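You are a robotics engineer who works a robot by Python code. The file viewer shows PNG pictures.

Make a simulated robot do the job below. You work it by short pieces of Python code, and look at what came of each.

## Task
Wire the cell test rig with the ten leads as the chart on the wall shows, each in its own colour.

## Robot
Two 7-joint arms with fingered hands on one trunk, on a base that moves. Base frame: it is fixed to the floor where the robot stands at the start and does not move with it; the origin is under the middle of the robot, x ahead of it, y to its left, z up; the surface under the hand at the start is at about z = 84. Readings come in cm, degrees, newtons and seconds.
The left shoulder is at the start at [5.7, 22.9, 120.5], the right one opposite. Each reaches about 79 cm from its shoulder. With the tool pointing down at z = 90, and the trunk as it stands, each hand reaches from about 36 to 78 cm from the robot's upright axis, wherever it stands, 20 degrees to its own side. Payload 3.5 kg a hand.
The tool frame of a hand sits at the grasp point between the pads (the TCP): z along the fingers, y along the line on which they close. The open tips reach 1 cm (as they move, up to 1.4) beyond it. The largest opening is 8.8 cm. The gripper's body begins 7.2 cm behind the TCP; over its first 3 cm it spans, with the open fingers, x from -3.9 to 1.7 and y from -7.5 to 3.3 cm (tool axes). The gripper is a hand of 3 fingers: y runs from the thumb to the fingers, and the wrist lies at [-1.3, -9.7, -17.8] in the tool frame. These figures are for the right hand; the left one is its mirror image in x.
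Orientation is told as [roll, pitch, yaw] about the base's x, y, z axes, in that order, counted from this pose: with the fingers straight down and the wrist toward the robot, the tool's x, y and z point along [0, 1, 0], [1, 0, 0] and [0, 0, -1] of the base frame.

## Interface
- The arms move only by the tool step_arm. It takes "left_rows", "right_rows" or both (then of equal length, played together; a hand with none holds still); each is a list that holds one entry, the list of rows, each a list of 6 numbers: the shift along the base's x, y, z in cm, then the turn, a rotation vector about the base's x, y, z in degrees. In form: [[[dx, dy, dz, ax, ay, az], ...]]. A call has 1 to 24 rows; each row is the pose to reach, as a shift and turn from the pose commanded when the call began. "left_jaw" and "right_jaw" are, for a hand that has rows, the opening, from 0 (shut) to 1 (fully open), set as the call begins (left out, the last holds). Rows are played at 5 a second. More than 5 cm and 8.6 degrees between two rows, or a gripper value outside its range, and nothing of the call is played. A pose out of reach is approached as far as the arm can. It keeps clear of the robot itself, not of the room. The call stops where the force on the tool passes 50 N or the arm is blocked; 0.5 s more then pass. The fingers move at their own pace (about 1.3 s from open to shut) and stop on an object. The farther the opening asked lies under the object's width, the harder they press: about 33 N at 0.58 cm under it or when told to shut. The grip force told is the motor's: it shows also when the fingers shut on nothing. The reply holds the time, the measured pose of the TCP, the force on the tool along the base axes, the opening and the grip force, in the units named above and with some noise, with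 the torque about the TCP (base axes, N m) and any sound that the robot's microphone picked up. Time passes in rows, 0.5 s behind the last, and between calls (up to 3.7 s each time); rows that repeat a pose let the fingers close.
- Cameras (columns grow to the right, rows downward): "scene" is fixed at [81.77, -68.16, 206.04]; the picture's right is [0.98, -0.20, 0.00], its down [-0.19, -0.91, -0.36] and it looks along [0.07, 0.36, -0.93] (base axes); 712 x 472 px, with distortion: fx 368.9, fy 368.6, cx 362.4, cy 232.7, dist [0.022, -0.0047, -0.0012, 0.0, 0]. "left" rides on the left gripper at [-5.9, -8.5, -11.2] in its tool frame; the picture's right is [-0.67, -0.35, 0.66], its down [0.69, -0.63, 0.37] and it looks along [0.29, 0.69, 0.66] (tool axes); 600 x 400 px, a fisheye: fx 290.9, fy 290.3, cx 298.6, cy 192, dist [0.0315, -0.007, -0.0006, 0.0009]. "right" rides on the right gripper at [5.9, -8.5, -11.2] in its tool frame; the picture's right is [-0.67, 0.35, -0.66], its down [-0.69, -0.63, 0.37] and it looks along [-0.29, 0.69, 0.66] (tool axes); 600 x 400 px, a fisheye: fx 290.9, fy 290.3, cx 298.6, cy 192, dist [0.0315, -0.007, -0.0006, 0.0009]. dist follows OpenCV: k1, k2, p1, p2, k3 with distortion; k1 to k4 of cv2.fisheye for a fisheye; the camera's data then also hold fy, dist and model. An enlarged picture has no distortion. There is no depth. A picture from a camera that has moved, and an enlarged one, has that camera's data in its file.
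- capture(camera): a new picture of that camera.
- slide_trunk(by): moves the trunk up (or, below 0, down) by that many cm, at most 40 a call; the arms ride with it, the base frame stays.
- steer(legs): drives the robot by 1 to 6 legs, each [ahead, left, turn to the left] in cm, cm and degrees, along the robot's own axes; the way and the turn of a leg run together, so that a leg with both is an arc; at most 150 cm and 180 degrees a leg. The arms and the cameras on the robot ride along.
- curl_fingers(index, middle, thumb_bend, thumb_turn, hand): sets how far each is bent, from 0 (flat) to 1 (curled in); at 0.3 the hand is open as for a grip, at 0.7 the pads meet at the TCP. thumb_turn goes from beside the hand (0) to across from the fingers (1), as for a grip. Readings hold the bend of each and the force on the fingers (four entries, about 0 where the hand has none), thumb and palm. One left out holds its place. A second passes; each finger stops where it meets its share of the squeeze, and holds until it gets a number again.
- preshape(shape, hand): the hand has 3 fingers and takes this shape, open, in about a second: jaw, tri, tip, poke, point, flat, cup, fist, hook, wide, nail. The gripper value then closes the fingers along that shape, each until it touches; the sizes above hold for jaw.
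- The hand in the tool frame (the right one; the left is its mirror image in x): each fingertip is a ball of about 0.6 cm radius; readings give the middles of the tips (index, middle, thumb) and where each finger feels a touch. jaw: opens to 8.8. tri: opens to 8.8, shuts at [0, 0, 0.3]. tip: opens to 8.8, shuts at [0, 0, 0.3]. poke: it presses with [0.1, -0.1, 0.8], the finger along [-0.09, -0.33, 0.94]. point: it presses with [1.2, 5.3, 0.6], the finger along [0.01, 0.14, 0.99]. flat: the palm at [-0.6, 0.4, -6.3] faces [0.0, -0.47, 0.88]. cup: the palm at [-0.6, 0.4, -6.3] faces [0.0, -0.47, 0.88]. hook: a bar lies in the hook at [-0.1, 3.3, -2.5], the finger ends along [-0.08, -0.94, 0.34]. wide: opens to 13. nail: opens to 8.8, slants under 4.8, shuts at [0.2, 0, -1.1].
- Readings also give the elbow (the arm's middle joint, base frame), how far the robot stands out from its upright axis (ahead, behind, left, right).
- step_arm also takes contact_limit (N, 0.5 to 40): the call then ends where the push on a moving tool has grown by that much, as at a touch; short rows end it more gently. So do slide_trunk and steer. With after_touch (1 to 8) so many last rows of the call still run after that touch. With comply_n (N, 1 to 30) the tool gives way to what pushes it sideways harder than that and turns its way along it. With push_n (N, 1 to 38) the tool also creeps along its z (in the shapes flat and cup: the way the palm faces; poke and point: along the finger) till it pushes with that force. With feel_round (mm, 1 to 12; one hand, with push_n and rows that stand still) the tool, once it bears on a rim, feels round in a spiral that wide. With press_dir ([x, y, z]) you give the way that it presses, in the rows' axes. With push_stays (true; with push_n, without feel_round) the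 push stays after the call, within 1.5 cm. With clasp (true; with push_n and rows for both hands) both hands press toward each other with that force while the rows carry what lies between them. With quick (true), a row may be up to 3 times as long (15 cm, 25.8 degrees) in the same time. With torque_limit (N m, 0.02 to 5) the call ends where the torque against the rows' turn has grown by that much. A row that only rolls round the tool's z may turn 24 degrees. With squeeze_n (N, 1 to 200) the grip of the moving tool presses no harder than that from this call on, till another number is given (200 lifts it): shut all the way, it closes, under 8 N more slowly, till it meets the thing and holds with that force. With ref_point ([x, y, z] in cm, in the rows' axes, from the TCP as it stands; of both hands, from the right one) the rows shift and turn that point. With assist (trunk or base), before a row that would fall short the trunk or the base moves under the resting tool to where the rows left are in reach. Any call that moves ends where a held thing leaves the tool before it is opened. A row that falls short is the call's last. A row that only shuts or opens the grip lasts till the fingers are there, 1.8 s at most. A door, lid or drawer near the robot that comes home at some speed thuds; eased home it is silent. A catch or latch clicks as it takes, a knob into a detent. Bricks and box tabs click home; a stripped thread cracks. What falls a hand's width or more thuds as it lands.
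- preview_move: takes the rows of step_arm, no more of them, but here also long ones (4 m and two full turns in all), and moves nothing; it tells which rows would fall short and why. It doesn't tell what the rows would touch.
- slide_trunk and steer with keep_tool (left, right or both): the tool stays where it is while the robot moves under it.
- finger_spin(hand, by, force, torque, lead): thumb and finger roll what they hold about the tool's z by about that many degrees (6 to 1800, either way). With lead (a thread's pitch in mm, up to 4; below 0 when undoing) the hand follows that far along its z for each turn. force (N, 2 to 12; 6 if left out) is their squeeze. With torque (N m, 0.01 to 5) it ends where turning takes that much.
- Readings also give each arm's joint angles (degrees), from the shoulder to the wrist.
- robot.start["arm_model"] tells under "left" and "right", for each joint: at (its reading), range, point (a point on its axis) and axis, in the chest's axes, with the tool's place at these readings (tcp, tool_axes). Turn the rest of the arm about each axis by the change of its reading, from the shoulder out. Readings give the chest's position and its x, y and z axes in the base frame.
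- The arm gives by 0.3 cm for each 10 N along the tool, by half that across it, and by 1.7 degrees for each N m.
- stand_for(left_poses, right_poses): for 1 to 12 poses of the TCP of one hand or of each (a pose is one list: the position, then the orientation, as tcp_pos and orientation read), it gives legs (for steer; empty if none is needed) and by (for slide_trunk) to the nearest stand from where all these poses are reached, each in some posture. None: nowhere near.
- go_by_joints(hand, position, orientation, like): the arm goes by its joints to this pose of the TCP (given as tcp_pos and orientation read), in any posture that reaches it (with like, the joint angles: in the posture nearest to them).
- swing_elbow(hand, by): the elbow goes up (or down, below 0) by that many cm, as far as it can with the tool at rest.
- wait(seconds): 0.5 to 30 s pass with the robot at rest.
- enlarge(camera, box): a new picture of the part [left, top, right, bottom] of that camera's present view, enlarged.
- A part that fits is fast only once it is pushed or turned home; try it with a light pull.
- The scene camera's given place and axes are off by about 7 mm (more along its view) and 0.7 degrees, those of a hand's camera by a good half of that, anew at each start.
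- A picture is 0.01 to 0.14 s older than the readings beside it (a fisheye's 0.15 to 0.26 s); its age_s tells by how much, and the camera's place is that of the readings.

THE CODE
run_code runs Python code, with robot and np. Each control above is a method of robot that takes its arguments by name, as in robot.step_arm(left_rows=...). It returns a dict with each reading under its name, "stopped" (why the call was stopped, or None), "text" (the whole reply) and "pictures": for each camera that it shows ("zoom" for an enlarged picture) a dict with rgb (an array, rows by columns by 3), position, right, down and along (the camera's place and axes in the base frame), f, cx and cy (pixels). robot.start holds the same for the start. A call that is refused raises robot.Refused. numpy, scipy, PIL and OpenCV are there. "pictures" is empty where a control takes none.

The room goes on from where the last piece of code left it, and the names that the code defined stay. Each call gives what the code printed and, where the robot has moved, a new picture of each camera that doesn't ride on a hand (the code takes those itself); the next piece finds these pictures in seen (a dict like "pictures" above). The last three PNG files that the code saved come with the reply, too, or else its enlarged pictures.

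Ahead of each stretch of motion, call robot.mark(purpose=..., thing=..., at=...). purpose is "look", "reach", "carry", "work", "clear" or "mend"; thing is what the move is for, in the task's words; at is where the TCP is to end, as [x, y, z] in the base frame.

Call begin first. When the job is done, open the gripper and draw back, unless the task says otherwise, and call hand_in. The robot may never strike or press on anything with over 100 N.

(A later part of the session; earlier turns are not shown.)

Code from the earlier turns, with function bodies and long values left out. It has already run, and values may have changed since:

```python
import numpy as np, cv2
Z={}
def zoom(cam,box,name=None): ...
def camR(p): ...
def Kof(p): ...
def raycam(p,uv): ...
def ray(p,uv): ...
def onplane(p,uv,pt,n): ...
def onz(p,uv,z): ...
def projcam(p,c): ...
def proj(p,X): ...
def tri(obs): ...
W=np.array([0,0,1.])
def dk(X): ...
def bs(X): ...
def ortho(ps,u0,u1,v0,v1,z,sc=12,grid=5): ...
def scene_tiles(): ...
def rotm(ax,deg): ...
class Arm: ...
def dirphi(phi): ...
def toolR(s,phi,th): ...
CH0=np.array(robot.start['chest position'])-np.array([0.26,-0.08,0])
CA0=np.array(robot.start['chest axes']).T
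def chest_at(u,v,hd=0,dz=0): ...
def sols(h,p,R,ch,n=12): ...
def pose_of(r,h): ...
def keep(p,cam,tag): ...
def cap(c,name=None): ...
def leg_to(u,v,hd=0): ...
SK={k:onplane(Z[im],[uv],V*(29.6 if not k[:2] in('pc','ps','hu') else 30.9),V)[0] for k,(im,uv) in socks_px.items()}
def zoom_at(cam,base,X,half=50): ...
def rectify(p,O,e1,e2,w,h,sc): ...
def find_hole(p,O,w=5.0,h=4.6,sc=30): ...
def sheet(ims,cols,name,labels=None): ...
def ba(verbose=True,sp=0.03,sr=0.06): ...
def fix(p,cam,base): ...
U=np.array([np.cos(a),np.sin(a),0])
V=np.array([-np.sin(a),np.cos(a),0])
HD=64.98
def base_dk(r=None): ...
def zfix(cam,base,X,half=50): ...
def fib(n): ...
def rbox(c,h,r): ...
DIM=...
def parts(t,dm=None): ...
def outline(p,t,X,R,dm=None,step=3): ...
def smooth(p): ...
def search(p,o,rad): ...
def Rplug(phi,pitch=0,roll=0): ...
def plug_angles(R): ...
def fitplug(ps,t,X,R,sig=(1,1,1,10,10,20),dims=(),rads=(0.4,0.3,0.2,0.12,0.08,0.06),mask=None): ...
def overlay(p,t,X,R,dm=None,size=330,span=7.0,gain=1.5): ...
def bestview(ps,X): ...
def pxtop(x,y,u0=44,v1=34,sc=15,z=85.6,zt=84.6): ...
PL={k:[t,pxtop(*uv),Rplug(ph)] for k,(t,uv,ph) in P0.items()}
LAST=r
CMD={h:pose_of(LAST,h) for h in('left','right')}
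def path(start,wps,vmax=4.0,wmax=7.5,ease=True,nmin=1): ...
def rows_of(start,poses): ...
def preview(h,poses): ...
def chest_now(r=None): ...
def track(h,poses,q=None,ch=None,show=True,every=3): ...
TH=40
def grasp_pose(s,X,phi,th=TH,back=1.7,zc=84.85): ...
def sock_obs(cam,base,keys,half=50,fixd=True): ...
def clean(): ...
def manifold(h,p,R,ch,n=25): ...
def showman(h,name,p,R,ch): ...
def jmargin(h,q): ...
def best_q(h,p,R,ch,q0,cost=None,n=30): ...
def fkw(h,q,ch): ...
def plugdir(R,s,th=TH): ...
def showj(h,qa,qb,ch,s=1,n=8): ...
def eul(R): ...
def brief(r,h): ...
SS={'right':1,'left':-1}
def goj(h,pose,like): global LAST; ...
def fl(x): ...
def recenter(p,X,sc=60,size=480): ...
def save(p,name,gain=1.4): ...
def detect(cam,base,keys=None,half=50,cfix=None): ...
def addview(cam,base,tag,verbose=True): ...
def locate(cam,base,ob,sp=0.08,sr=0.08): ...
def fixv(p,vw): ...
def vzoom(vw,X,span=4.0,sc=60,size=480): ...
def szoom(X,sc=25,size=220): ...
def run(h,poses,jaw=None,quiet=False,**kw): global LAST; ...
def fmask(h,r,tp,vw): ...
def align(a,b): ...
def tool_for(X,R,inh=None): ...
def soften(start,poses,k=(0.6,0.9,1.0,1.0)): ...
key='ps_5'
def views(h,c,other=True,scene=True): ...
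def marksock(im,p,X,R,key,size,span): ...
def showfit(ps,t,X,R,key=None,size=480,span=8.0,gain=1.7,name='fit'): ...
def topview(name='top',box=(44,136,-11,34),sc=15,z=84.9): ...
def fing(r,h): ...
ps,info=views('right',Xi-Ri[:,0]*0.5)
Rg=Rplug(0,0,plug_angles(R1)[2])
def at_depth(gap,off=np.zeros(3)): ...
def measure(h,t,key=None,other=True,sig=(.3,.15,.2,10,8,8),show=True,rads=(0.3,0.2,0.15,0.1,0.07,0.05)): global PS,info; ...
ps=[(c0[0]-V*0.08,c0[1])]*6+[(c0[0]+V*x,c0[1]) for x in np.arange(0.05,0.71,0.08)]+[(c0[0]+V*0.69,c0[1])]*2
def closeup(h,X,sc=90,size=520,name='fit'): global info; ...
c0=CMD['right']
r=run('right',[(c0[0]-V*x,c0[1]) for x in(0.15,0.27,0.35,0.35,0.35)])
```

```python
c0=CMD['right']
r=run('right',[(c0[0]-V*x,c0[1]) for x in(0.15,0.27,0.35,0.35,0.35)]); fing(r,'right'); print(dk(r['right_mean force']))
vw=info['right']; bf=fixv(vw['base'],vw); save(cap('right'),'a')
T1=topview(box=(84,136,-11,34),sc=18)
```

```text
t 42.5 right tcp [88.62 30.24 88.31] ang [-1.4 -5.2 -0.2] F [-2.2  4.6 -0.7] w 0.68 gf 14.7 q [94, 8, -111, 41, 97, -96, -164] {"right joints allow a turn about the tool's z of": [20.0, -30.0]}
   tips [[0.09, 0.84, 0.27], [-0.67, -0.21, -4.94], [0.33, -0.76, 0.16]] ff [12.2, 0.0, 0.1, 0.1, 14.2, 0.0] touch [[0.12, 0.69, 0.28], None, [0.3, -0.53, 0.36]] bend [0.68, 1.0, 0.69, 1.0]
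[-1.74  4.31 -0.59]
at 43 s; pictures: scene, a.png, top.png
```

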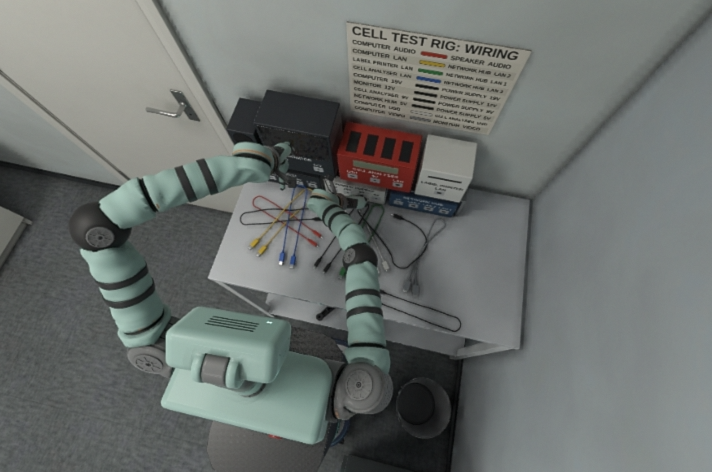

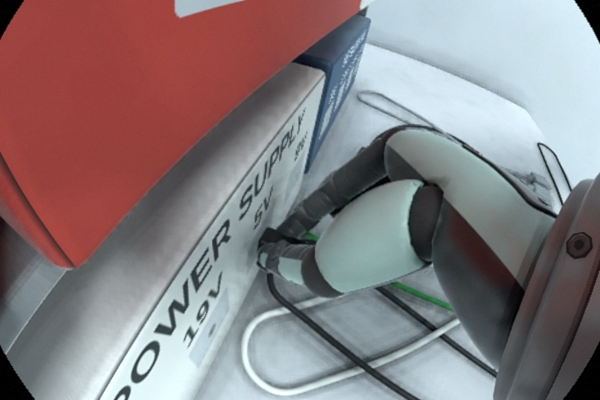

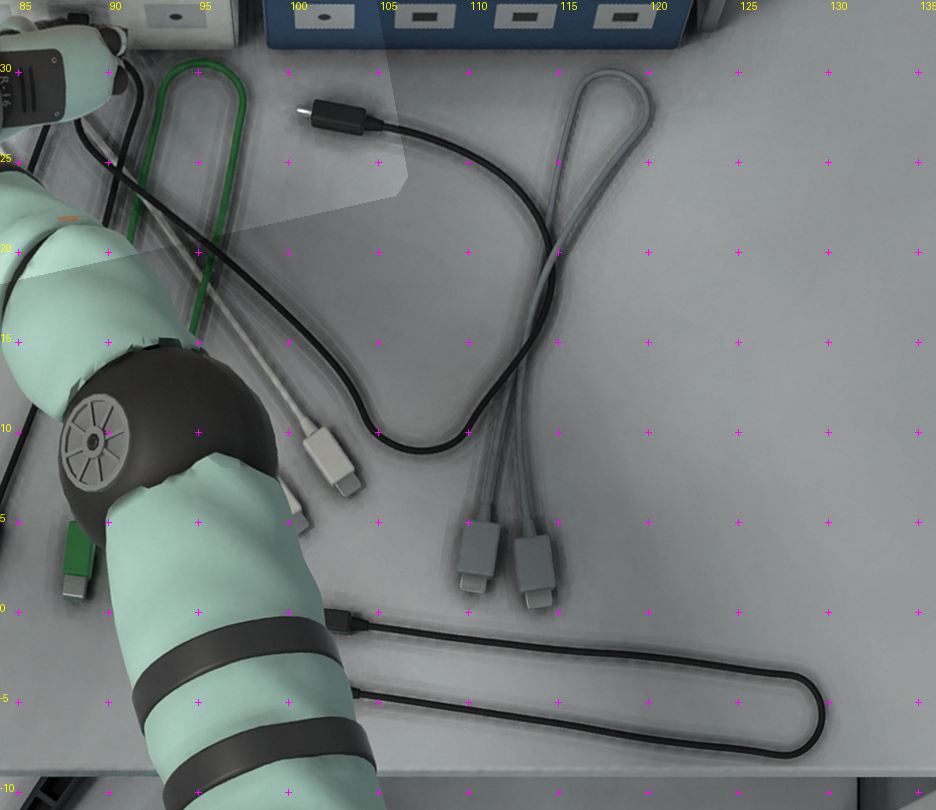

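```python
def hand_spheres(h,w):
    s=SS[h]; k=w/2
    L=[(0.05,k+0.6,0.28,0.6),(0.2,k+1.4,-0.9,0.75),(0.4,2.2+w/5,-2.6,0.8),(0.6,2.3,-4,0.9),(0.7,2.3,-5.3,1.1),(-1.2,2.3,-2.2,0.8),(-1.0,0.8,-2.8,0.7),(-1.5,2.3,-5.3,1.0),
       (0,-k-0.6,0.25,0.62),(0,-k-1.4,-1.0,0.85),(0,-2.0-w/3,-2.1,0.9),(0,-2.9-w/5,-3.3,1.2),(0,-3.2,-4.8,1.55),(0,-3.2,-6.3,1.7),(-0.5,0.8,-6.8,2.1),(-1,-1,-8.3,2.6),(-1.1,-4,-10.5,3.0),(-1.3,-6.4,-13.4,4.3),(-1.3,-9.7,-17.8,4.8),(6.2,-9.2,-11.9,1.9),(3.5,-8.8,-13.3,1.0)]
    L=np.array(L); L[:,0]*=s; return L
NAMES=['itip','idip','ipip','iprox','imcp','mpip','mdip','mmcp','ttip','tip2','tprox','tmcp','tmeta','tbase','palm1','palm2','palm3','flange','wrist','cam','bracket']
DEV=[(46.3,55.7,115.5),(56.8,79.5,120.5),(81,105.5,114),(106.3,122.3,112.5),(45,124,97.5)]
DONE={'ps_5':'k3b'}
def boxd(P,lo,hi):
    d=np.maximum(np.maximum(np.array(lo)-P,P-np.array(hi)),0); ins=np.minimum(P-np.array(lo),np.array(hi)-P).min(1); return np.where(ins>0,-ins,np.linalg.norm(d,axis=1))
def clearance(h,poses,w,qs=None,ch=None,skip=()):
    HS=hand_spheres(h,w); res={}
    def upd(k,d,nm,i):
        j=int(np.argmin(d))
        if k not in res or d[j]<res[k][0]: res[k]=(round(float(d[j]),2),nm[j],i)
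    o={'right':'left','left':'right'}[h]; OS=hand_spheres(o,LAST[o+'_gripper_width']); oc=dk(CMD[o][0]+OS[:,:3]@CMD[o][1].T); orad=OS[:,3]
    Po=dk(fkw(o,np.array(LAST[o+'_joint angles']),chest_now())[2]); f=np.linspace(0,1,6)[:,None]
    oc=np.r_[oc,Po[3]*(1-f)+Po[5]*f,Po[1]*(1-f)+Po[3]*f]; orad=np.r_[orad,[5.5]*12]
    for i,(p,R) in enumerate(poses):
        C=dk(p+HS[:,:3]@R.T); rad=HS[:,3]; nm=list(NAMES)
        if qs is not None:
            Ps=dk(fkw(h,qs[i],ch or chest_now())[2]); C=np.r_[C,Ps[3]*(1-f)+Ps[5]*f]; rad=np.r_[rad,[6,5.5,5,5,5,4.8]]; nm+=['elbow']+['fore']*5
        upd('dev',np.min([boxd(C,(a,31.4,84),(b,45,z)) for a,b,z in DEV],axis=0)-rad,nm,i)
        upd('desk',boxd(C,(45,-9,80),(150,45,84.2))-rad+np.array([9 if n in('itip','ttip') else 0 for n in nm]),nm,i)
        upd('wall',np.minimum(150-C[:,0],45-C[:,1])-rad,nm,i)
        for k in DONE:
            if k in skip: continue
            s=dk(SK[k]); upd('plugs',boxd(C,(s[0]-0.9,26.5,s[2]-0.6),(s[0]+0.9,31.4,s[2]+0.6))-rad,[n+':'+k for n in nm],i)
        upd('arm',(np.linalg.norm(C[:,None]-oc[None],axis=2)-orad[None]).min(1)-rad,nm,i)
    return res
def check(h,poses,w,skip=(),q=None):
    tr=track(h,poses,q=q,show=False); res=clearance(h,poses,w,[t_[0] for t_ in tr],skip=skip); tx=preview(h,poses)['text'].split('\n')[0]
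    print('  check',len(poses),'rows',res,'| ik ok',all(t_[1] for t_ in tr),tr[-1][0].round(0),'|',tx[:260]); return tx.startswith('every row')
def scenefit(t,X,phi,T=None,z=None,sig=(1,1,0.03,3,1,20),pitch=0):
    X=np.array(X,float); X[2]=84.2+DIM[t][2]/2 if z is None else z; R=Rplug(phi,pitch)
    p1=szoom(X-R[:,0]) if T is None else recenter(bestview(T,X),X-R[:,0],25,220)
    X,R,dm,q=fitplug([p1],t,X,R,sig=sig); print('  scene fit',dk(X),plug_angles(R).round(1),round(q,2)); return X,R,p1
X,R,p1=scenefit('dc',bs([101.35,27.75,0]),81)
g=grasp_pose(1,X,plug_angles(R)[0],back=1.9,zc=84.83); g=(g[0]+g[1][:,2]*0.28,); Rt=toolR(1,76,TH); g=(g[0]-Rt[:,2]*0.28,Rt)
c0=CMD['right']
ps=[(c0[0]+V*0.1,c0[1])]*2+path((c0[0]+V*0.1,c0[1]),[(c0[0]-V*2.5+W*2.5,c0[1]),(g[0]+W*5-V*1.5-U*2,toolR(1,62,TH)),(g[0]+W*2.2,g[1])]); ps=soften(c0,ps)
check('right',ps+[g],2.2,skip=['ps_5']); showfit([p1],'dc',X,R,size=300)
```

```text
scene fit [101.35  27.85  84.76] [78.8 -0.1  1.7] 0.88
  check 19 rows {'dev': (0.46, 'ttip', 0), 'desk': (0.76, 'tip2', 18), 'wall': (14.06, 'ttip', 0), 'arm': (13.88, 'fore', 3)} | ik ok True [  86.   55. -119.   75.  -58.  -10. -132.] | every row is in reach
at 43 s; pictures: scene, fit.png
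```

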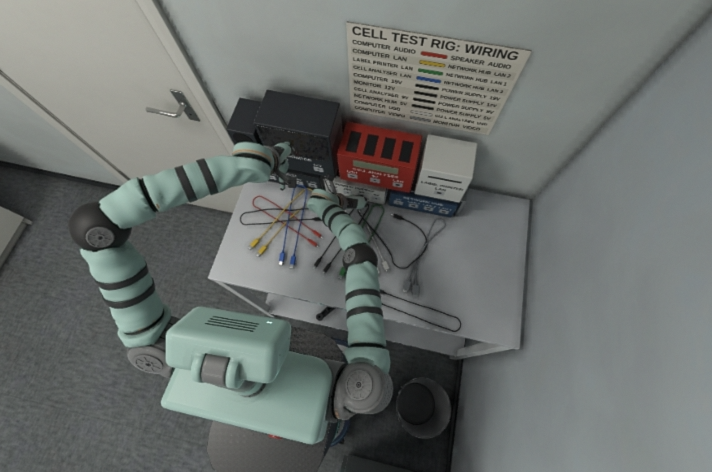

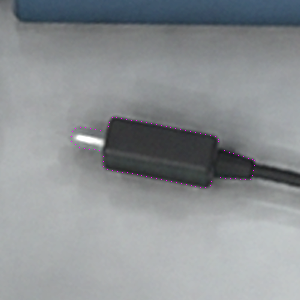

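```python
robot.mark(purpose='reach',thing='black lead (5V), second plug',at=fl(g[0]))
ps=[(c0[0]+V*0.1,c0[1])]*2+path((c0[0]+V*0.1,c0[1]),[(c0[0]-V*2.5+W*2.5,c0[1]),(g[0]+W*5-V*1.5-U*2,toolR(1,62,TH)),(g[0]+W*2.2,g[1]),(g[0]+W*0.4,g[1],1.5)])+[(g[0]+W*0.1,g[1]),g]
print(len(ps))
r=run('right',ps,jaw=2.3)
if not r['stopped']:
    r=run('right',[g]*5,jaw=0,squeeze_n=7); fing(r,'right')
def guess_inh(h,R0,back):
    tp=CMD[h]; ft=np.array(LAST[h+'_fingertips']); pc=tp[0]+tp[1]@((ft[0]+ft[2])/2); pl=tp[1]@(ft[0]-ft[2])
    Ri=align(R0[:,1]*np.sign(R0[:,1]@pl),pl)@R0; Xi=pc+Ri[:,0]*back-W*0.05
    return (tp[1].T@(Xi-tp[0]),tp[1].T@Ri)
INH=guess_inh('right',R,1.9); print(plug_angles(CMD['right'][1]@INH[1]))
X1,R1=measure('right','dc')
```

```text
18
t 47.9 right tcp [103.6   27.34  84.91] ang [75.9  0.2  0.2] F [0.3 0.4 2.4] w 2.44 gf 0.0 q [80, 58, -109, 76, -32, -6, -166] {"right joints allow a turn about the tool's z of": [30.0, 0.0]}
t 50.1 right tcp [103.48  27.32  85.05] ang [75.9  0.2  0.2] F [-0.6 -0.3  0.8] w 0.8 gf 2.9 q [81, 58, -110, 76, -32, -6, -166] {"right joints allow a turn about the tool's z of": [30.0, 0.0]}
   tips [[0.07, 1.08, 0.32], [-0.69, -0.25, -4.4], [0.14, -1.01, 0.23]] ff [2.5, 0.0, 0.2, 0.1, 3.0, 0.0] touch [[0.12, 0.73, 0.28], None, [-0.05, -0.62, 0.39]] bend [0.64, 0.97, 0.67, 1.0]
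[76.13 -0.18  3.12]
  plug [101.3   27.81  84.85] [80.   0.4  5.2] q 0.61 moved [-0.   -0.18  0.  ] {'right': (3, np.float64(0.2)), 'left': (17, np.float64(0.6))}
at 50 s; pictures: scene, fit.png
```

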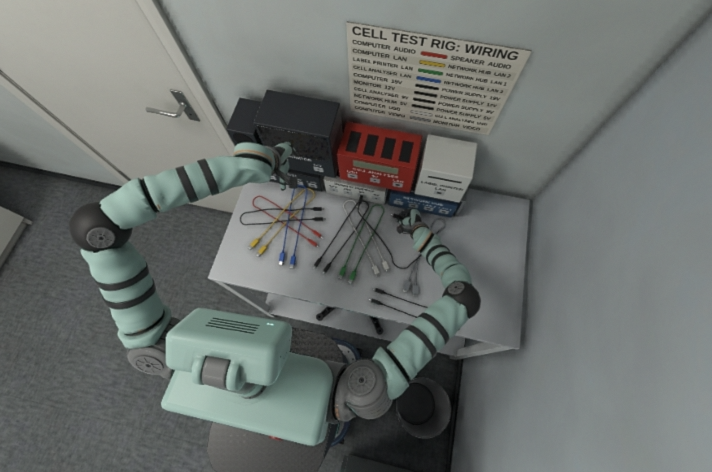

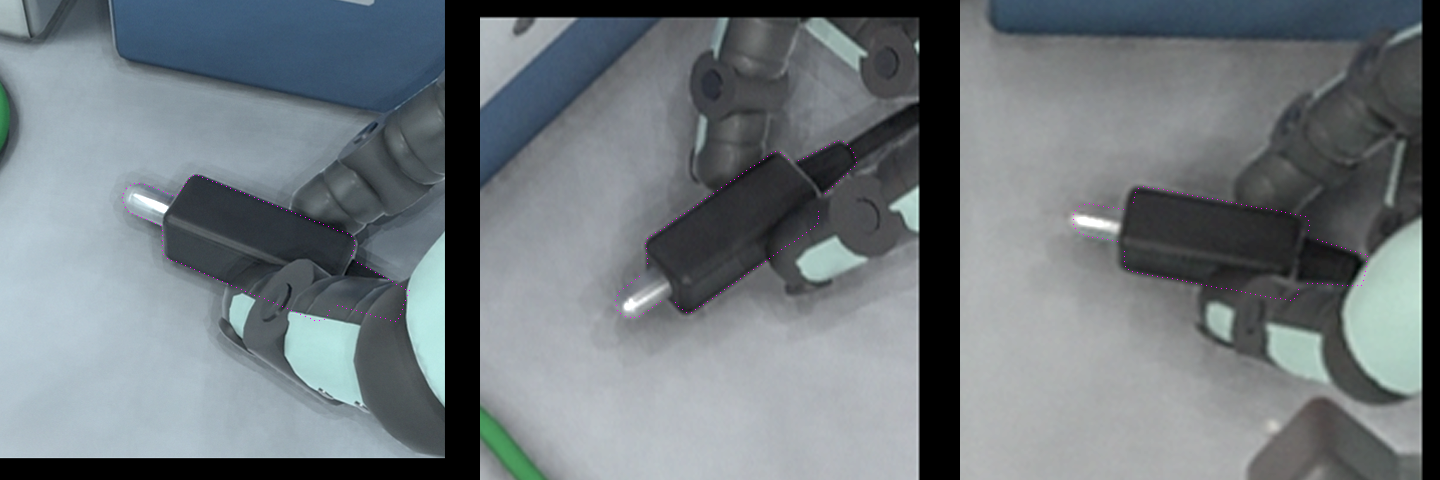

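```python
key='hub_5'; t='dc'
def carry_path(h,key,vias,gap=2.3,roll=None,lift=2.0,vmax=3.5):
    global Rg
    tp=CMD[h]; Rg=Rplug(0,0,plug_angles(tp[1]@INH[1])[2] if roll is None else roll); pre=tool_for(SK[key]-V*gap,Rg)
    ps=[tp,(tp[0]+W*0.1,tp[1]),(tp[0]+W*0.5,tp[1])]
    wp=[(tp[0]+W*lift,tp[1],1)]+[tool_for(bs(p),Rplug(f)) for p,f in vias]+[pre+(2,)]
    return soften(tp,ps+path(ps[-1],wp,vmax=vmax,ease=False))
robot.mark(purpose='carry',thing='black lead, second plug to NETWORK HUB 5V',at=fl(SK[key]-V*2))
ps=carry_path('right',key,[((101.7,27,88.5),35)],roll=0)
if check('right',ps,1.0):
    r=run('right',ps); fing(r,'right'); X1,R1=measure('right',t,key,sig=(.4,.2,.2,6,5,6))
```

```text
check 18 rows {'dev': (1.16, 'ipip', 3), 'desk': (0.76, 'tip2', 0), 'wall': (14.76, 'ipip', 3), 'plugs': (8.22, 'tmcp:ps_5', 16), 'arm': (23.83, 'fore', 16)} | ik ok True [  89.   35. -107.   77.   78. -101. -148.] | every row is in reach
t 54.6 right tcp [102.13  26.99  88.41] ang [ 0.2  0.3 -3.2] F [-0.3 -0.1  0.2] w 1.03 gf 2.4 q [100, 31, -125, 79, 85, -89, -144] {"right joints allow a turn about the tool's z of": [360.0, -80.0]}
   tips [[-0.01, 1.12, 0.26], [-0.75, -0.28, -4.57], [0.08, -0.94, 0.14]] ff [2.3, 0.0, 0.1, 0.1, 2.3, 0.0] touch [[0.01, 0.72, 0.3], None, [0.07, -0.47, 0.34]] bend [0.65, 0.98, 0.66, 1.0]
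  plug [ 0.08 -2.05  0.17] [3.7 7.2 0.4] q 0.64 moved [0.08 0.25 0.17] {'right': (5, np.float64(0.8)), 'left': (17, np.float64(0.4))}
at 55 s; pictures: scene, fit.png
```

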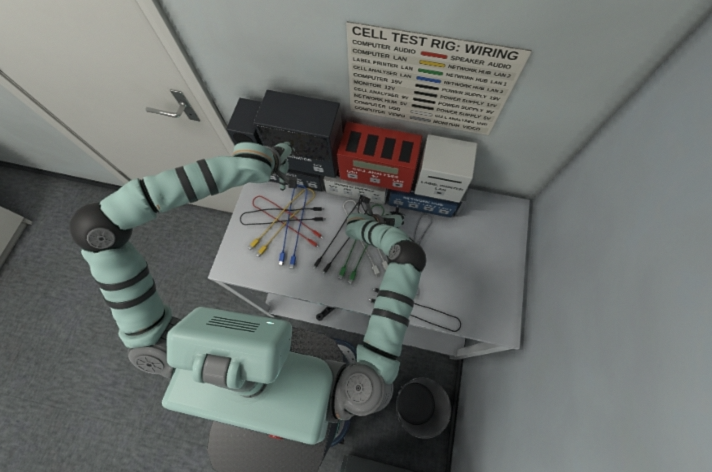

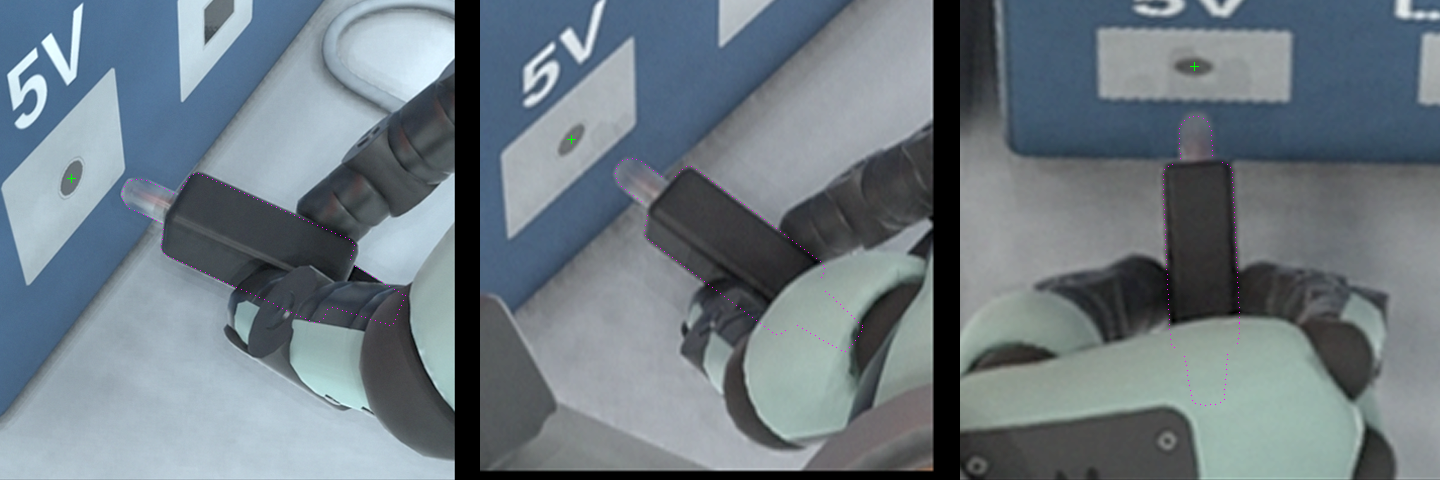

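```python
def set_inh(h,X,R):
    global INH
    tp=CMD[h]; INH=(tp[1].T@(X-tp[0]),tp[1].T@R)
def enter(h,t,X1,R1,depth=0.25,roll=None,lim=3):
    global Rg
    set_inh(h,X1,R1); Rg=Rplug(0,0,(plug_angles(R1)[2] if t in('dc','aud') else 0) if roll is None else roll); tl=DIM[t][3]
    robot.mark(purpose='work',thing='plug into '+key,at=fl(at_depth(0)[0]))
    ps=path(CMD[h],[at_depth(tl+0.45)],vmax=0.45,wmax=2.5,ease=False)+[at_depth(tl+x) for x in np.arange(0.3,-depth+0.01,-0.12)]+[at_depth(tl-depth)]*2
    r=run(h,ps,contact_limit=lim); fing(r,h); return r
r=enter('right',t,X1,Rplug(2.8,6,0))
X1,R1=measure('right',t,key,sig=(.4,.2,.2,6,5,6))
```

```text
t 56.8 right tcp [101.93  28.24  88.39] ang [-2.6 -5.6 -3.1] F [-0.3 -0.5  0.9] w 1.04 gf 3.3 q [99, 29, -121, 70, 93, -90, -156] {"right joints allow a turn about the tool's z of": [360.0, -60.0]}
   tips [[-0.01, 1.12, 0.26], [-0.75, -0.28, -4.57], [0.08, -0.94, 0.14]] ff [2.3, 0.0, 0.1, 0.0, 2.1, 0.1] touch [[0.01, 0.74, 0.36], None, [0.08, -0.47, 0.32]] bend [0.65, 0.98, 0.66, 1.0]
  plug [ 0.   -0.86  0.12] [-0.6 -1.1  1. ] q 0.62 moved [ 0.   -0.16  0.12] {'right': (3, np.float64(0.4)), 'left': (16, np.float64(0.4))}
at 57 s; pictures: scene, fit.png
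```

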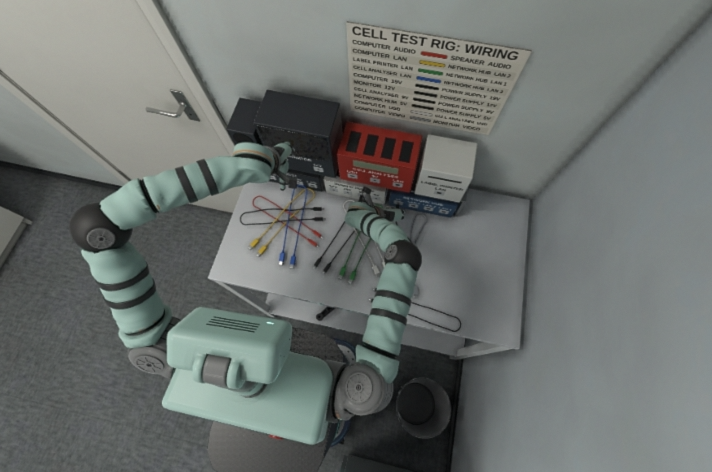

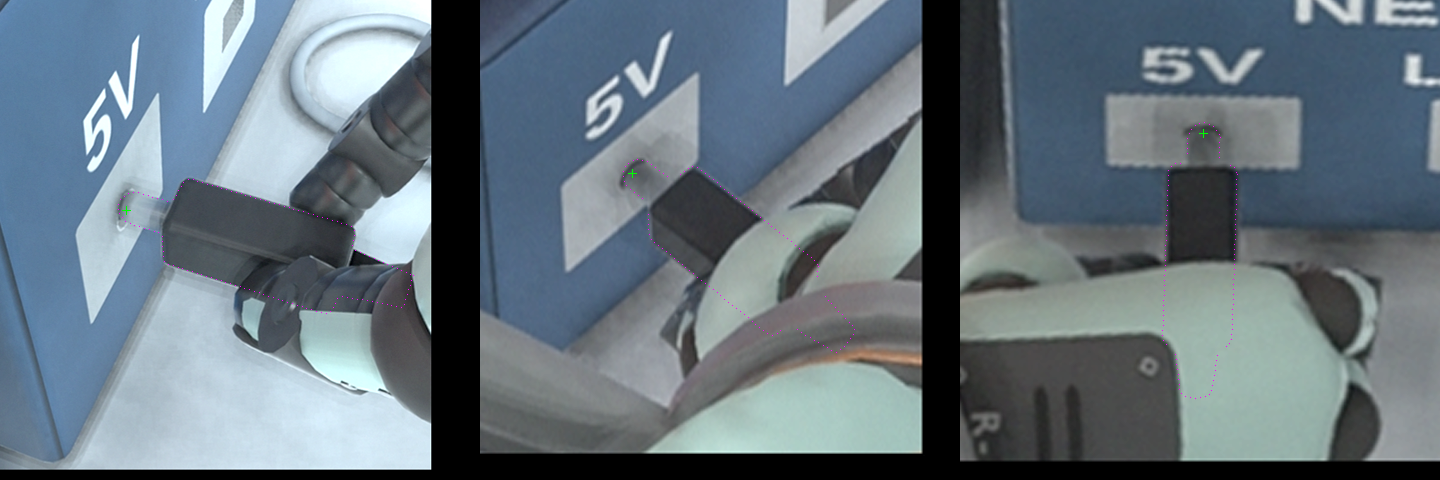

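```python
def push_home(h,gap,off=np.zeros(3),over=0.45,sq=15,step=0.09,hold=3,lim=None):
    c0=CMD[h]; n=int(np.ceil((gap+over)/step))
    ps=[(c0[0]+V*0.03*i+off*i/hold,c0[1]) for i in range(1,hold+1)]+[(c0[0]+off+V*x,c0[1]) for x in np.linspace(0.03*hold,gap+over,n+1)[1:]]; ps+=[ps[-1]]*2
    r=run(h,ps,jaw=0,squeeze_n=sq,**({'contact_limit':lim} if lim else {})); fing(r,h); print('   mean',dk(r.get(h+'_mean force',[0,0,0]))); return r
r=push_home('right',0.86,off=-W*0.08)
closeup('right',SK[key]-V*1.2,size=440,sc=70)
```

```text
t 60.9 right tcp [101.81  29.24  88.42] ang [-2.6 -5.6 -3.1] F [  0.2 -11.8   1.6] w 0.91 gf 15.0 q [98, 28, -120, 65, 93, -89, -159] {"right joints allow a turn about the tool's z of": [360.0, -60.0]}
   tips [[0.12, 0.97, 0.3], [-0.73, -0.18, -4.86], [-0.01, -0.92, 0.22]] ff [14.7, 0.1, 0.0, 0.0, 14.8, 0.0] touch [[0.07, 0.72, 0.25], None, [0.01, -0.51, 0.18]] bend [0.67, 1.0, 0.67, 1.0]
   mean [ -0.1  -11.7    0.85]
at 61 s; pictures: scene, fit.png
```

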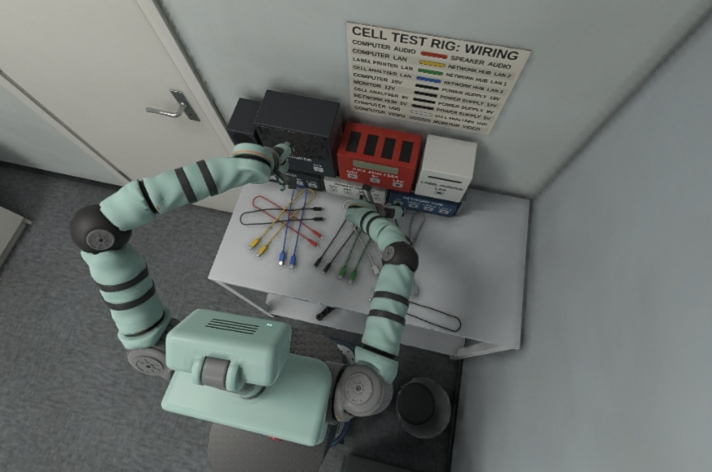

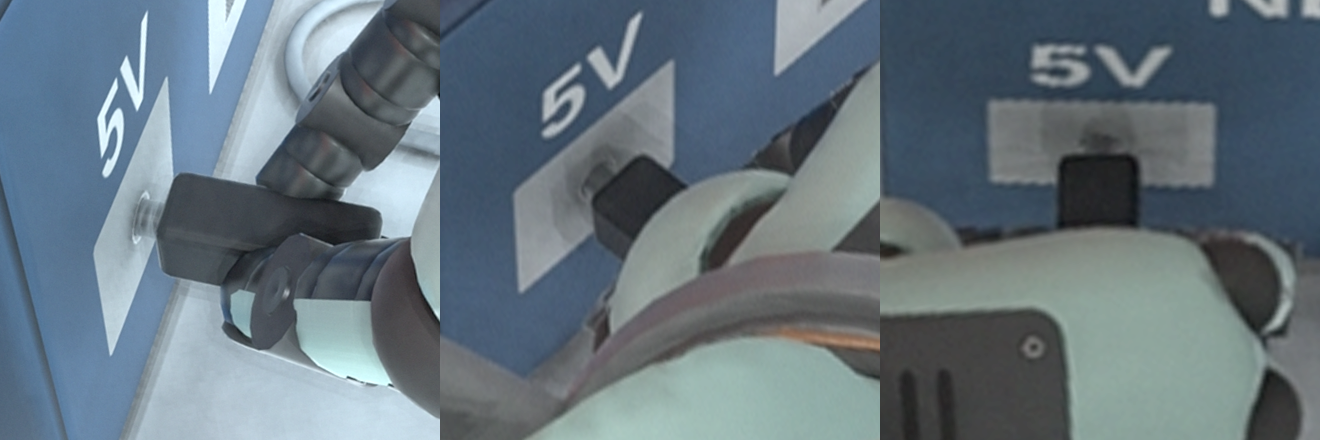

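```python
r=push_home('right',0.25,off=-W*0.25,over=0.2,sq=20,step=0.07,hold=4)
closeup('right',SK[key]-V*1.2,size=440,sc=70)
```

```text
t 63.6 right tcp [101.7   29.69  88.21] ang [-3.  -5.7 -3.1] F [  0.7 -13.4   2.4] w 0.91 gf 20.2 q [97, 27, -120, 63, 93, -89, -160] {"right joints allow a turn about the tool's z of": [360.0, -60.0], 'heard': 'snap'}
   tips [[0.08, 0.92, 0.29], [-0.73, -0.18, -4.86], [0.08, -0.96, 0.21]] ff [19.1, 0.0, 0.1, 0.0, 18.5, 0.0] touch [[0.1, 0.7, 0.17], None, [0.01, -0.52, 0.22]] bend [0.68, 1.0, 0.67, 1.0]
   mean [  0.16 -12.12   3.19]
at 64 s; pictures: scene, fit.png
```

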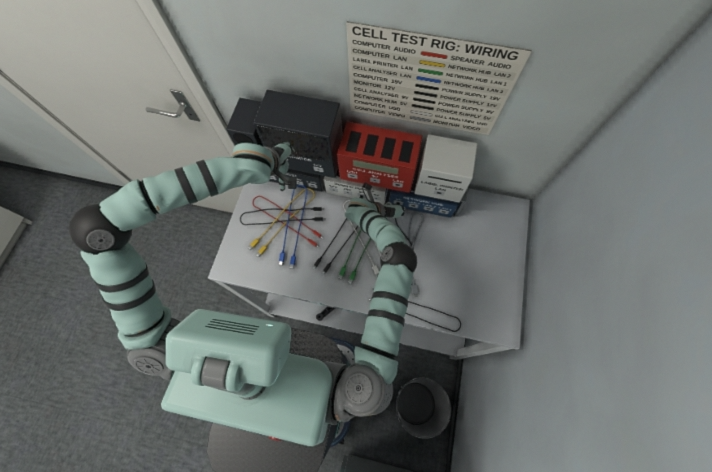

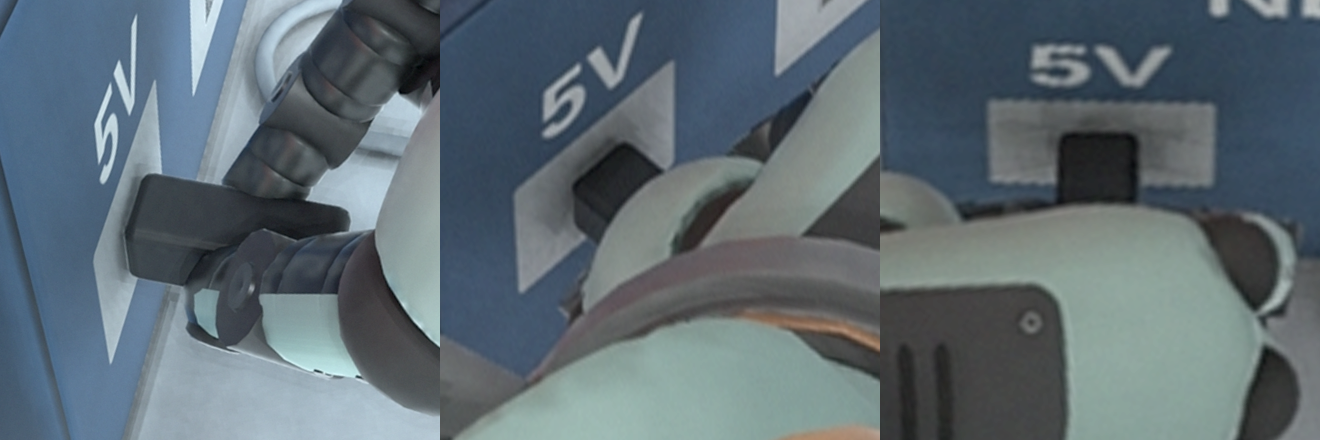

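```python
def pull_test(h,want=3.0,k=19.0):
    F=dk(LAST.get(h+'_mean force',LAST[h+'_wrist_force'])); c0=CMD[h]; d=(want-F[1])/k; lat=bs([F[0],0,F[2]])/40
    r=run(h,[(c0[0]+(lat-V*d)*f,c0[1]) for f in(0.35,0.65,0.88,1,1,1)]); print('   pull',round(d,2),dk(r.get(h+'_mean force',[0,0,0]))); return r
r=pull_test('right'); DONE['hub_5']='k3a'
T1=topview()
```

```text
t 64.9 right tcp [101.87  29.48  88.15] ang [-2.9 -5.6 -3.2] F [-1.  -0.   1.2] w 0.92 gf 20.4 q [98, 28, -120, 65, 93, -90, -158] {"right joints allow a turn about the tool's z of": [360.0, -60.0]}
   pull 0.8 [-0.88  1.06  1.25]
at 65 s; pictures: scene, top.png
```

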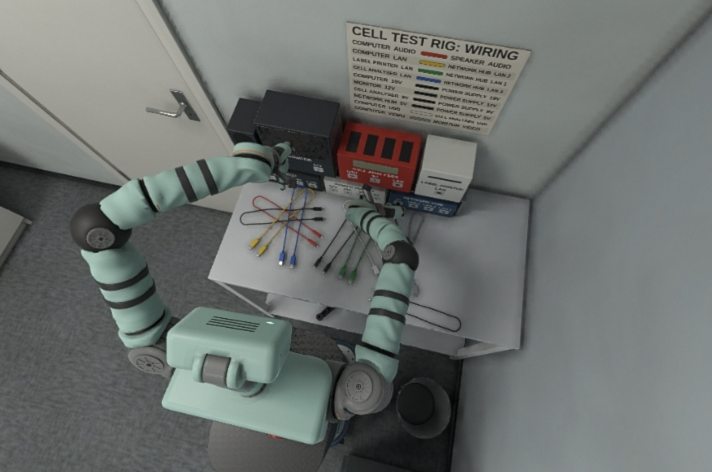

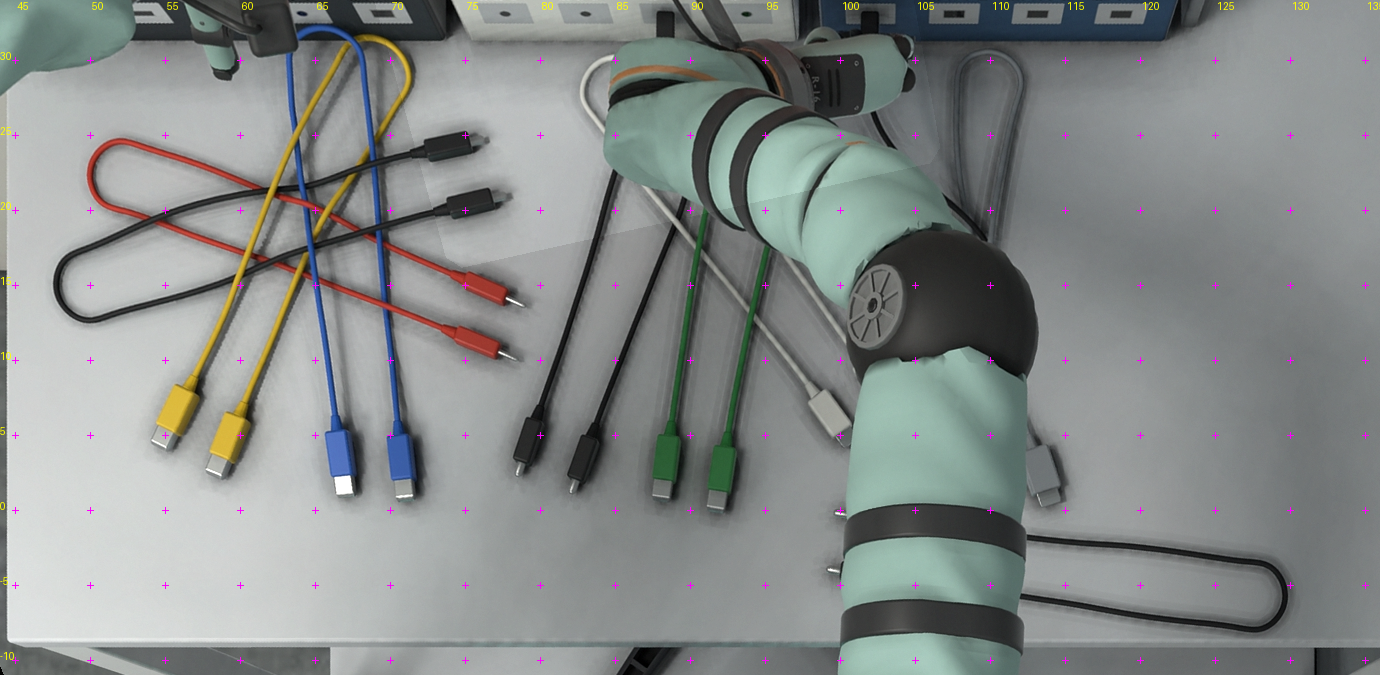

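```python
def pose_plug(h,pos,phi,pitch=0,back=1.9):
    s=SS[h]; Rp=Rplug(phi,pitch); R=Rp@Rplug(0).T@toolR(s,0,TH); return bs(pos)-Rp[:,0]*back-R[:,2]*0.28,R
ch=chest_at(62,-36.4,0.7-0.72,0)
def chest_at(u,v,hd=0,dz=0):
    Rz=rotm([0,0,1],HD+hd); return bs([u,v,0])+Rz@CH0+W*dz, Rz@CA0
ch=chest_at(62,-36.4)
for nm,pos,phi,pit in [('g2',(92,2,85),172,0),('y1',(55,5,85),157,0),('b2',(71,2,85),184,0),('225',(95,3,94),225,0),('270',(100,8,95),270,0),('315',(105,16,93),315,0),('hub1',(107.5,31,88.2),360,0),('hub3',(118.3,31,88.2),360,0),('top270',(85,12,138),270,60),('top200',(75,8,135),200,60),('top330',(85,15,138),330,60)]:
    p,R=pose_plug('right',pos,phi,pit); showman('right',nm,p,R,ch)
```

```text
g2
   lo [37, 39, -10, 64, -158, 157, 59] 98  hi [92, 53, -142, 64, -22, 93, 58] 119  best [63, 63, -81, 65, -70, 103, 79] [107. -10. 112.]
   lo [86, 58, -127, 65, -159, -93, -59] 117  hi [92, 53, -143, 64, -145, -93, -67] 119  best [88, 56, -132, 65, -155, -93, -62] [103.  -5. 118.]
   lo [37, 39, -9, 64, 158, -159, 16] 98  hi [47, 57, -48, 65, 161, -118, -19] 106  best [38, 44, -19, 64, 155, -143, 3] [104. -14. 100.]
y1
   lo [95, 23, -121, 69, -156, -45, -49] 116  hi [105, 14, -142, 69, -120, -54, -66] 120  best [99, 21, -127, 69, -144, -47, -56] [ 84.   0. 118.]
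   lo [43, -6, -6, 68, 93, -117, 16] 94  hi [78, 28, -91, 69, 157, -50, -19] 110  best [56, 20, -50, 69, 120, -78, 6] [ 89.  -6. 100.]
   lo [44, -3, -10, 68, -158, 113, 121] 94  hi [106, 13, -144, 69, 34, 55, 84] 120  best [84, 28, -101, 69, -33, 47, 127] [ 89.  -1. 113.]
b2
   lo [45, 15, -17, 68, -161, 148, 78] 95  hi [101, 26, -144, 68, -4, 80, 68] 120  best [72, 39, -82, 69, -70, 90, 100] [ 96.  -3. 109.]
   lo [93, 34, -124, 68, -161, -78, -54] 117  hi [101, 27, -142, 68, -140, -80, -65] 119  best [97, 31, -133, 68, -151, -78, -60] [ 90.   0. 119.]
   lo [44, 12, -12, 68, 141, -158, 26] 95  hi [70, 39, -80, 69, 161, -92, -25] 108  best [47, 20, -26, 68, 138, -136, 10] [92. -9. 97.]
225
   lo [77, 55, -81, 69, -128, 159, 21] 115  hi [106, 44, -141, 68, -64, 120, 27] 125  best [95, 52, -116, 68, -88, 131, 32] [100.  -3. 121.]
270
   lo [89, 54, -98, 80, -151, 161, -16] 119  hi [112, 41, -142, 79, -90, 114, 7] 127  best [100, 51, -117, 79, -120, 136, 1] [ 98.  -3. 124.]
315
   lo [38, 8, 10, 92, 65, 149, -121] 93  hi [47, -14, 38, 92, 65, 110, -105] 95  best [39, 1, 17, 92, 66, 137, -116] [ 85. -13.  93.]
   lo [67, 61, -72, 93, 118, -160, -98] 113  hi [112, 49, -142, 92, 115, -94, -124] 128  best [90, 61, -106, 93, 111, -126, -113] [104.  -6. 121.]
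   lo [39, 1, 17, 92, -11, -136, 167] 93  hi [48, -15, 39, 93, -45, -109, 145] 95  best [42, -6, 25, 92, -26, -125, 156] [ 81. -13.  94.]
   lo [88, 62, -103, 93, -161, 129, -25] 120  hi [113, 47, -144, 92, -119, 91, 0] 128  best [102, 57, -124, 93, -140, 111, -10] [101.  -5. 125.]
hub1
   lo [43, 12, 24, 70, -10, -76, 112] 95  hi [56, 57, -59, 71, 46, -80, 168] 108  best [40, 21, 10, 70, 2, -81, 124] [ 95. -12.  96.]
   lo [78, 61, -98, 71, -161, 69, -36] 116  hi [99, 50, -142, 70, -138, 50, -11] 122  best [92, 56, -126, 71, -147, 58, -20] [102.  -5. 120.]
   lo [94, 55, -130, 71, 65, -56, -169] 120  hi [99, 50, -142, 71, 68, -50, -165] 122  best [96, 53, -136, 71, 66, -53, -167] [100.  -4. 121.]
   lo [42, 14, 22, 70, 128, 76, -109] 95  hi [43, 44, -25, 70, 159, 86, -79] 101  best [42, 14, 22, 70, 128, 76, -109] [ 91. -11.  95.]
hub3
   lo [47, 23, 34, 55, -8, -62, 99] 98  hi [82, 62, -117, 55, 62, -43, 170] 117  best [44, 30, 18, 54, 3, -65, 110] [ 99. -10.  99.]
   lo [47, 23, 34, 54, 139, 62, -114] 98  hi [43, 40, 0, 54, 159, 67, -94] 100  best [49, 21, 39, 55, 136, 60, -117] [95. -8. 99.]
   lo [60, 63, -70, 55, -162, 57, -55] 111  hi [91, 56, -142, 55, -128, 33, -20] 119  best [82, 61, -118, 55, -140, 43, -32] [105.  -7. 117.]
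top270
top200
top330
   lo [71, -15, 4, 103, -69, -99, 144] 105  hi [74, 10, -16, 104, -25, -140, 167] 108  best [72, -3, -6, 103, -50, -117, 152] [ 77.  -4. 106.]
   lo [71, -14, 3, 103, 51, 101, -98] 105  hi [76, 17, -23, 104, 39, 158, -133] 110  best [73, 7, -15, 104, 49, 135, -117] [ 82.  -2. 108.]
   lo [154, 38, -133, 105, 141, -159, -71] 145  hi [160, 31, -143, 104, 131, -137, -86] 146  best [156, 37, -135, 104, 138, -154, -75] [ 85. -14. 146.]
at 65 s; pictures: none, as the robot has not moved
```

```python
DIM['lan']=[3.1,1.58,1.15,1.3,1.17,0.8,1.0,0.39,0.26]
t='lan'; X,R,p1=scenefit(t,PL['g2'][1],172)
vl=info['left']; pL=vzoom(locate('left',vl['base'],detect('left',vl['base'])),X-R[:,0],sc=35,size=300)
pR=recenter(fix(Z['p4'],'right',Z['right0']),X-R[:,0],35,300); pL0=recenter(fix(Z['p6'],'left',Z['left0']),X-R[:,0],30,260)
X,R,dm,q=fitplug([p1,pL,pR,pL0],t,X,R,sig=(1,1,.3,3,2,10),dims=[0,1,2,3,4],rads=(0.25,0.15,0.1,0.08)); print(dk(X),plug_angles(R),dm,q)
showfit([p1,pL,pR,pL0],t,X,R,size=380,span=7)
g=grasp_pose(1,X,plug_angles(R)[0],back=2.1,zc=84.87); ch=chest_now()
c0=CMD['right']; ret=(c0[0]-V*10+W*11,c0[1]); psr=[c0]*2+path(c0,[(c0[0]-V*2.5+W*2.5,c0[1]),ret])
qa=track('right',psr,show=False)[-1][0]; pre=(g[0]+W*8,g[1]); qb,ok=best_q('right',pre[0],pre[1],ch,[69,47,-84,80,-64,76,111]); print(qa,qb,ok); showj('right',qa,qb,ch,n=10)
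```

```text
scene fit [91.91  1.54 84.77] [170.    0.1  -3.7] 0.78
[91.89  1.32 84.86] [170.15   1.57  -4.26] [3.32 1.55 1.22 1.1  1.17 0.8  1.   0.39 0.26] 0.5511921458625526
[ 104.56   48.21 -105.3   103.54  103.85 -120.86 -136.14] [ 75.7   58.71 -82.49  90.36 -58.7   75.97 117.9 ] True
   [101.8  19.3  99.2] [-3. -6. -3.] elb [114.  -2. 126.] wr [ 91.   9. 113.]
   [99.4 23.1 99.1] [-21.  12.  29.] elb [115.  -2. 125.] wr [ 92.   9. 112.]
   [96.9 26.  99.6] [-42.  10.  65.] elb [116.  -2. 124.] wr [ 93.  10. 112.]
   [ 94.   28.  100.1] [-52.  -9.  93.] elb [117.  -2. 122.] wr [ 94.  11. 111.]
   [ 90.7  28.7 100.3] [-48. -34. 114.] elb [117.  -3. 121.] wr [ 95.  12. 110.]
   [ 87.   27.6 100.3] [-31. -58. 135.] elb [118.  -3. 120.] wr [ 96.  12. 110.]
   [84.  24.5 99.6] [  23.  -78. -173.] elb [119.  -3. 119.] wr [ 98.  13. 109.]
   [82.6 19.5 98.2] [129. -70. -70.] elb [120.  -4. 118.] wr [ 99.  13. 108.]
   [83.8 13.7 96.2] [158. -48. -42.] elb [121.  -5. 117.] wr [101.  14. 107.]
   [87.3  8.1 94.2] [171. -23. -22.] elb [121.  -5. 116.] wr [102.  14. 107.]
   [92.3  3.6 93.1] [170.  -0.   0.] elb [122.  -6. 115.] wr [104.  14. 106.]
at 65 s; pictures: fit.png
```

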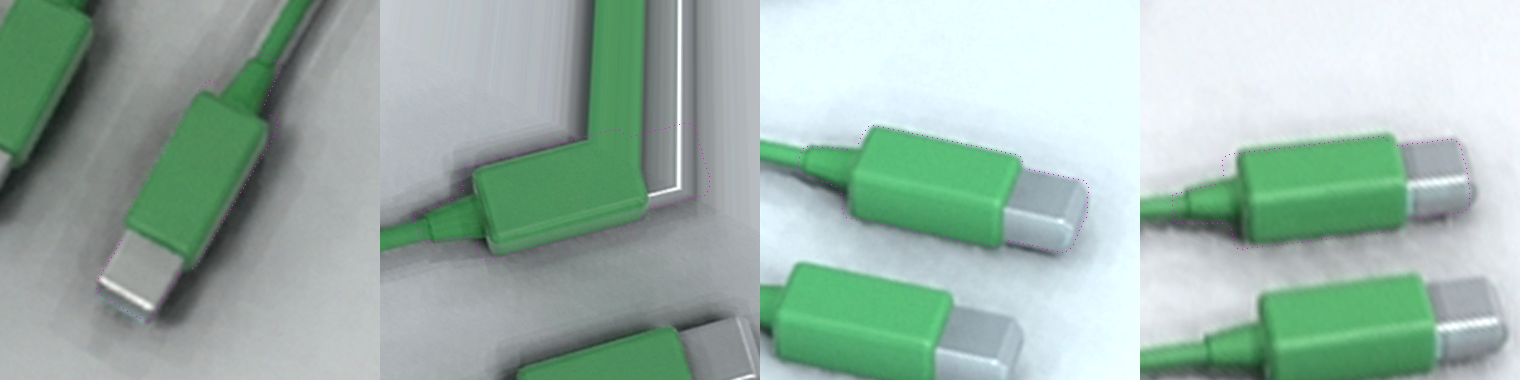

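```python
DIM['lan']=[3.0,1.55,1.2,1.35,1.17,0.8,1.0,0.39,0.26]
X,R,dm,q=fitplug([p1,pR],t,X,R,sig=(1,1,.1,3,1,5)); print(dk(X),plug_angles(R),q)
def jcheck(h,qa,qb,w,n=14):
    ch=chest_now(); qs=[qa*(1-f)+qb*f for f in np.linspace(0,1,n)]; ps=[fkw(h,q,ch)[:2] for q in qs]; res=clearance(h,ps,w,qs)
    P=dk([p[0] for p in ps]); a,b=P[0],P[-1]; tt=np.clip((P-a)@(b-a)/max(1e-6,(b-a)@(b-a)),0,1)
    print('  jcheck',res,'dev from line',np.linalg.norm(P-a-tt[:,None]*(b-a),axis=1).max().round(1),'sink',(min(a[2],b[2])-P[:,2].min()).round(1),'dq',(qb-qa).round(0)); return res
g=grasp_pose(1,X,plug_angles(R)[0],back=2.1,zc=84.87); pre=(g[0]+W*8,g[1])
ret=(bs([99,10,98]),toolR(1,25,TH)); psr=[c0]*2+path(c0,[(c0[0]-V*2.5+W*2.5,c0[1]),ret])
check('right',psr,2.6,skip=['hub_5']); qa=track('right',psr,show=False)[-1][0]; jcheck('right',qa,qb,2.8)
```

```text
[91.89  1.33 84.84] [170.59   0.7   -3.31] 0.7701492537313432
  check 9 rows {'dev': (1.24, 'ttip', 0), 'desk': (3.84, 'tip2', 1), 'wall': (14.84, 'ttip', 0), 'plugs': (7.48, 'tmcp:ps_5', 0), 'arm': (19.97, 'wrist', 4)} | ik ok True [ 101.   61. -108.  137.   75. -115. -136.] | every row is in reach
  jcheck {'dev': (11.26, 'ttip', 6), 'desk': (8.54, 'tip2', 12), 'wall': (21.73, 'elbow', 13), 'plugs': (11.76, 'itip:ps_5', 4), 'arm': (20.91, 'palm2', 8)} dev from line 16.8 sink 0.0 dq [ -25.   -2.   25.  -47. -134.  191.  254.]
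at 65 s; pictures: scene
```

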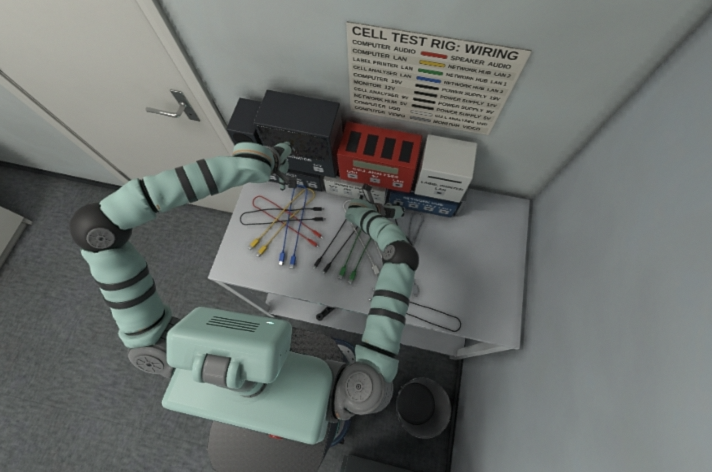

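```python
ret=(bs([100,14,97]),toolR(1,20,TH)); psr=[c0]*2+path(c0,[(c0[0]-V*2.5+W*2.5,c0[1]),ret])
robot.mark(purpose='clear',thing='black lead (5V)',at=fl(ret[0]))
r=run('right',psr,jaw=2.8)
res=jcheck('right',np.array(LAST['right_joint angles']),qb,2.8)
if min(v[0] for v in res.values())>3:
    robot.mark(purpose='reach',thing='green lead, first plug',at=fl(g[0]))
    r=goj('right',pre,qb)
    ps,info=views('right',X-R[:,0],other=False); showfit(ps,t,X,R)
```

```text
t 67.8 right tcp [100.06  14.04  96.91] ang [19.8  0.2 -0. ] F [ 0.1 -0.7 -1. ] w 2.67 gf 0.1 q [117, 51, -127, 128, 74, -96, -133] {"right joints allow a turn about the tool's z of": [360.0, -70.0]}
  jcheck {'dev': (10.84, 'ttip', 5), 'desk': (8.48, 'tip2', 12), 'wall': (21.62, 'elbow', 13), 'plugs': (9.65, 'itip:ps_5', 4), 'arm': (20.79, 'flange', 6)} dev from line 16.7 sink 0.0 dq [ -41.    7.   45.  -37. -132.  172.  251.]
t 72.2 right tcp [92.24  3.7  93.17] ang [170.8   0.1   0.1] F [ 0.  -0.1 -0.3] w 2.66 gf 0.0 q [76, 58, -83, 91, -59, 76, 118] {}
at 72 s; pictures: scene, fit.png
```

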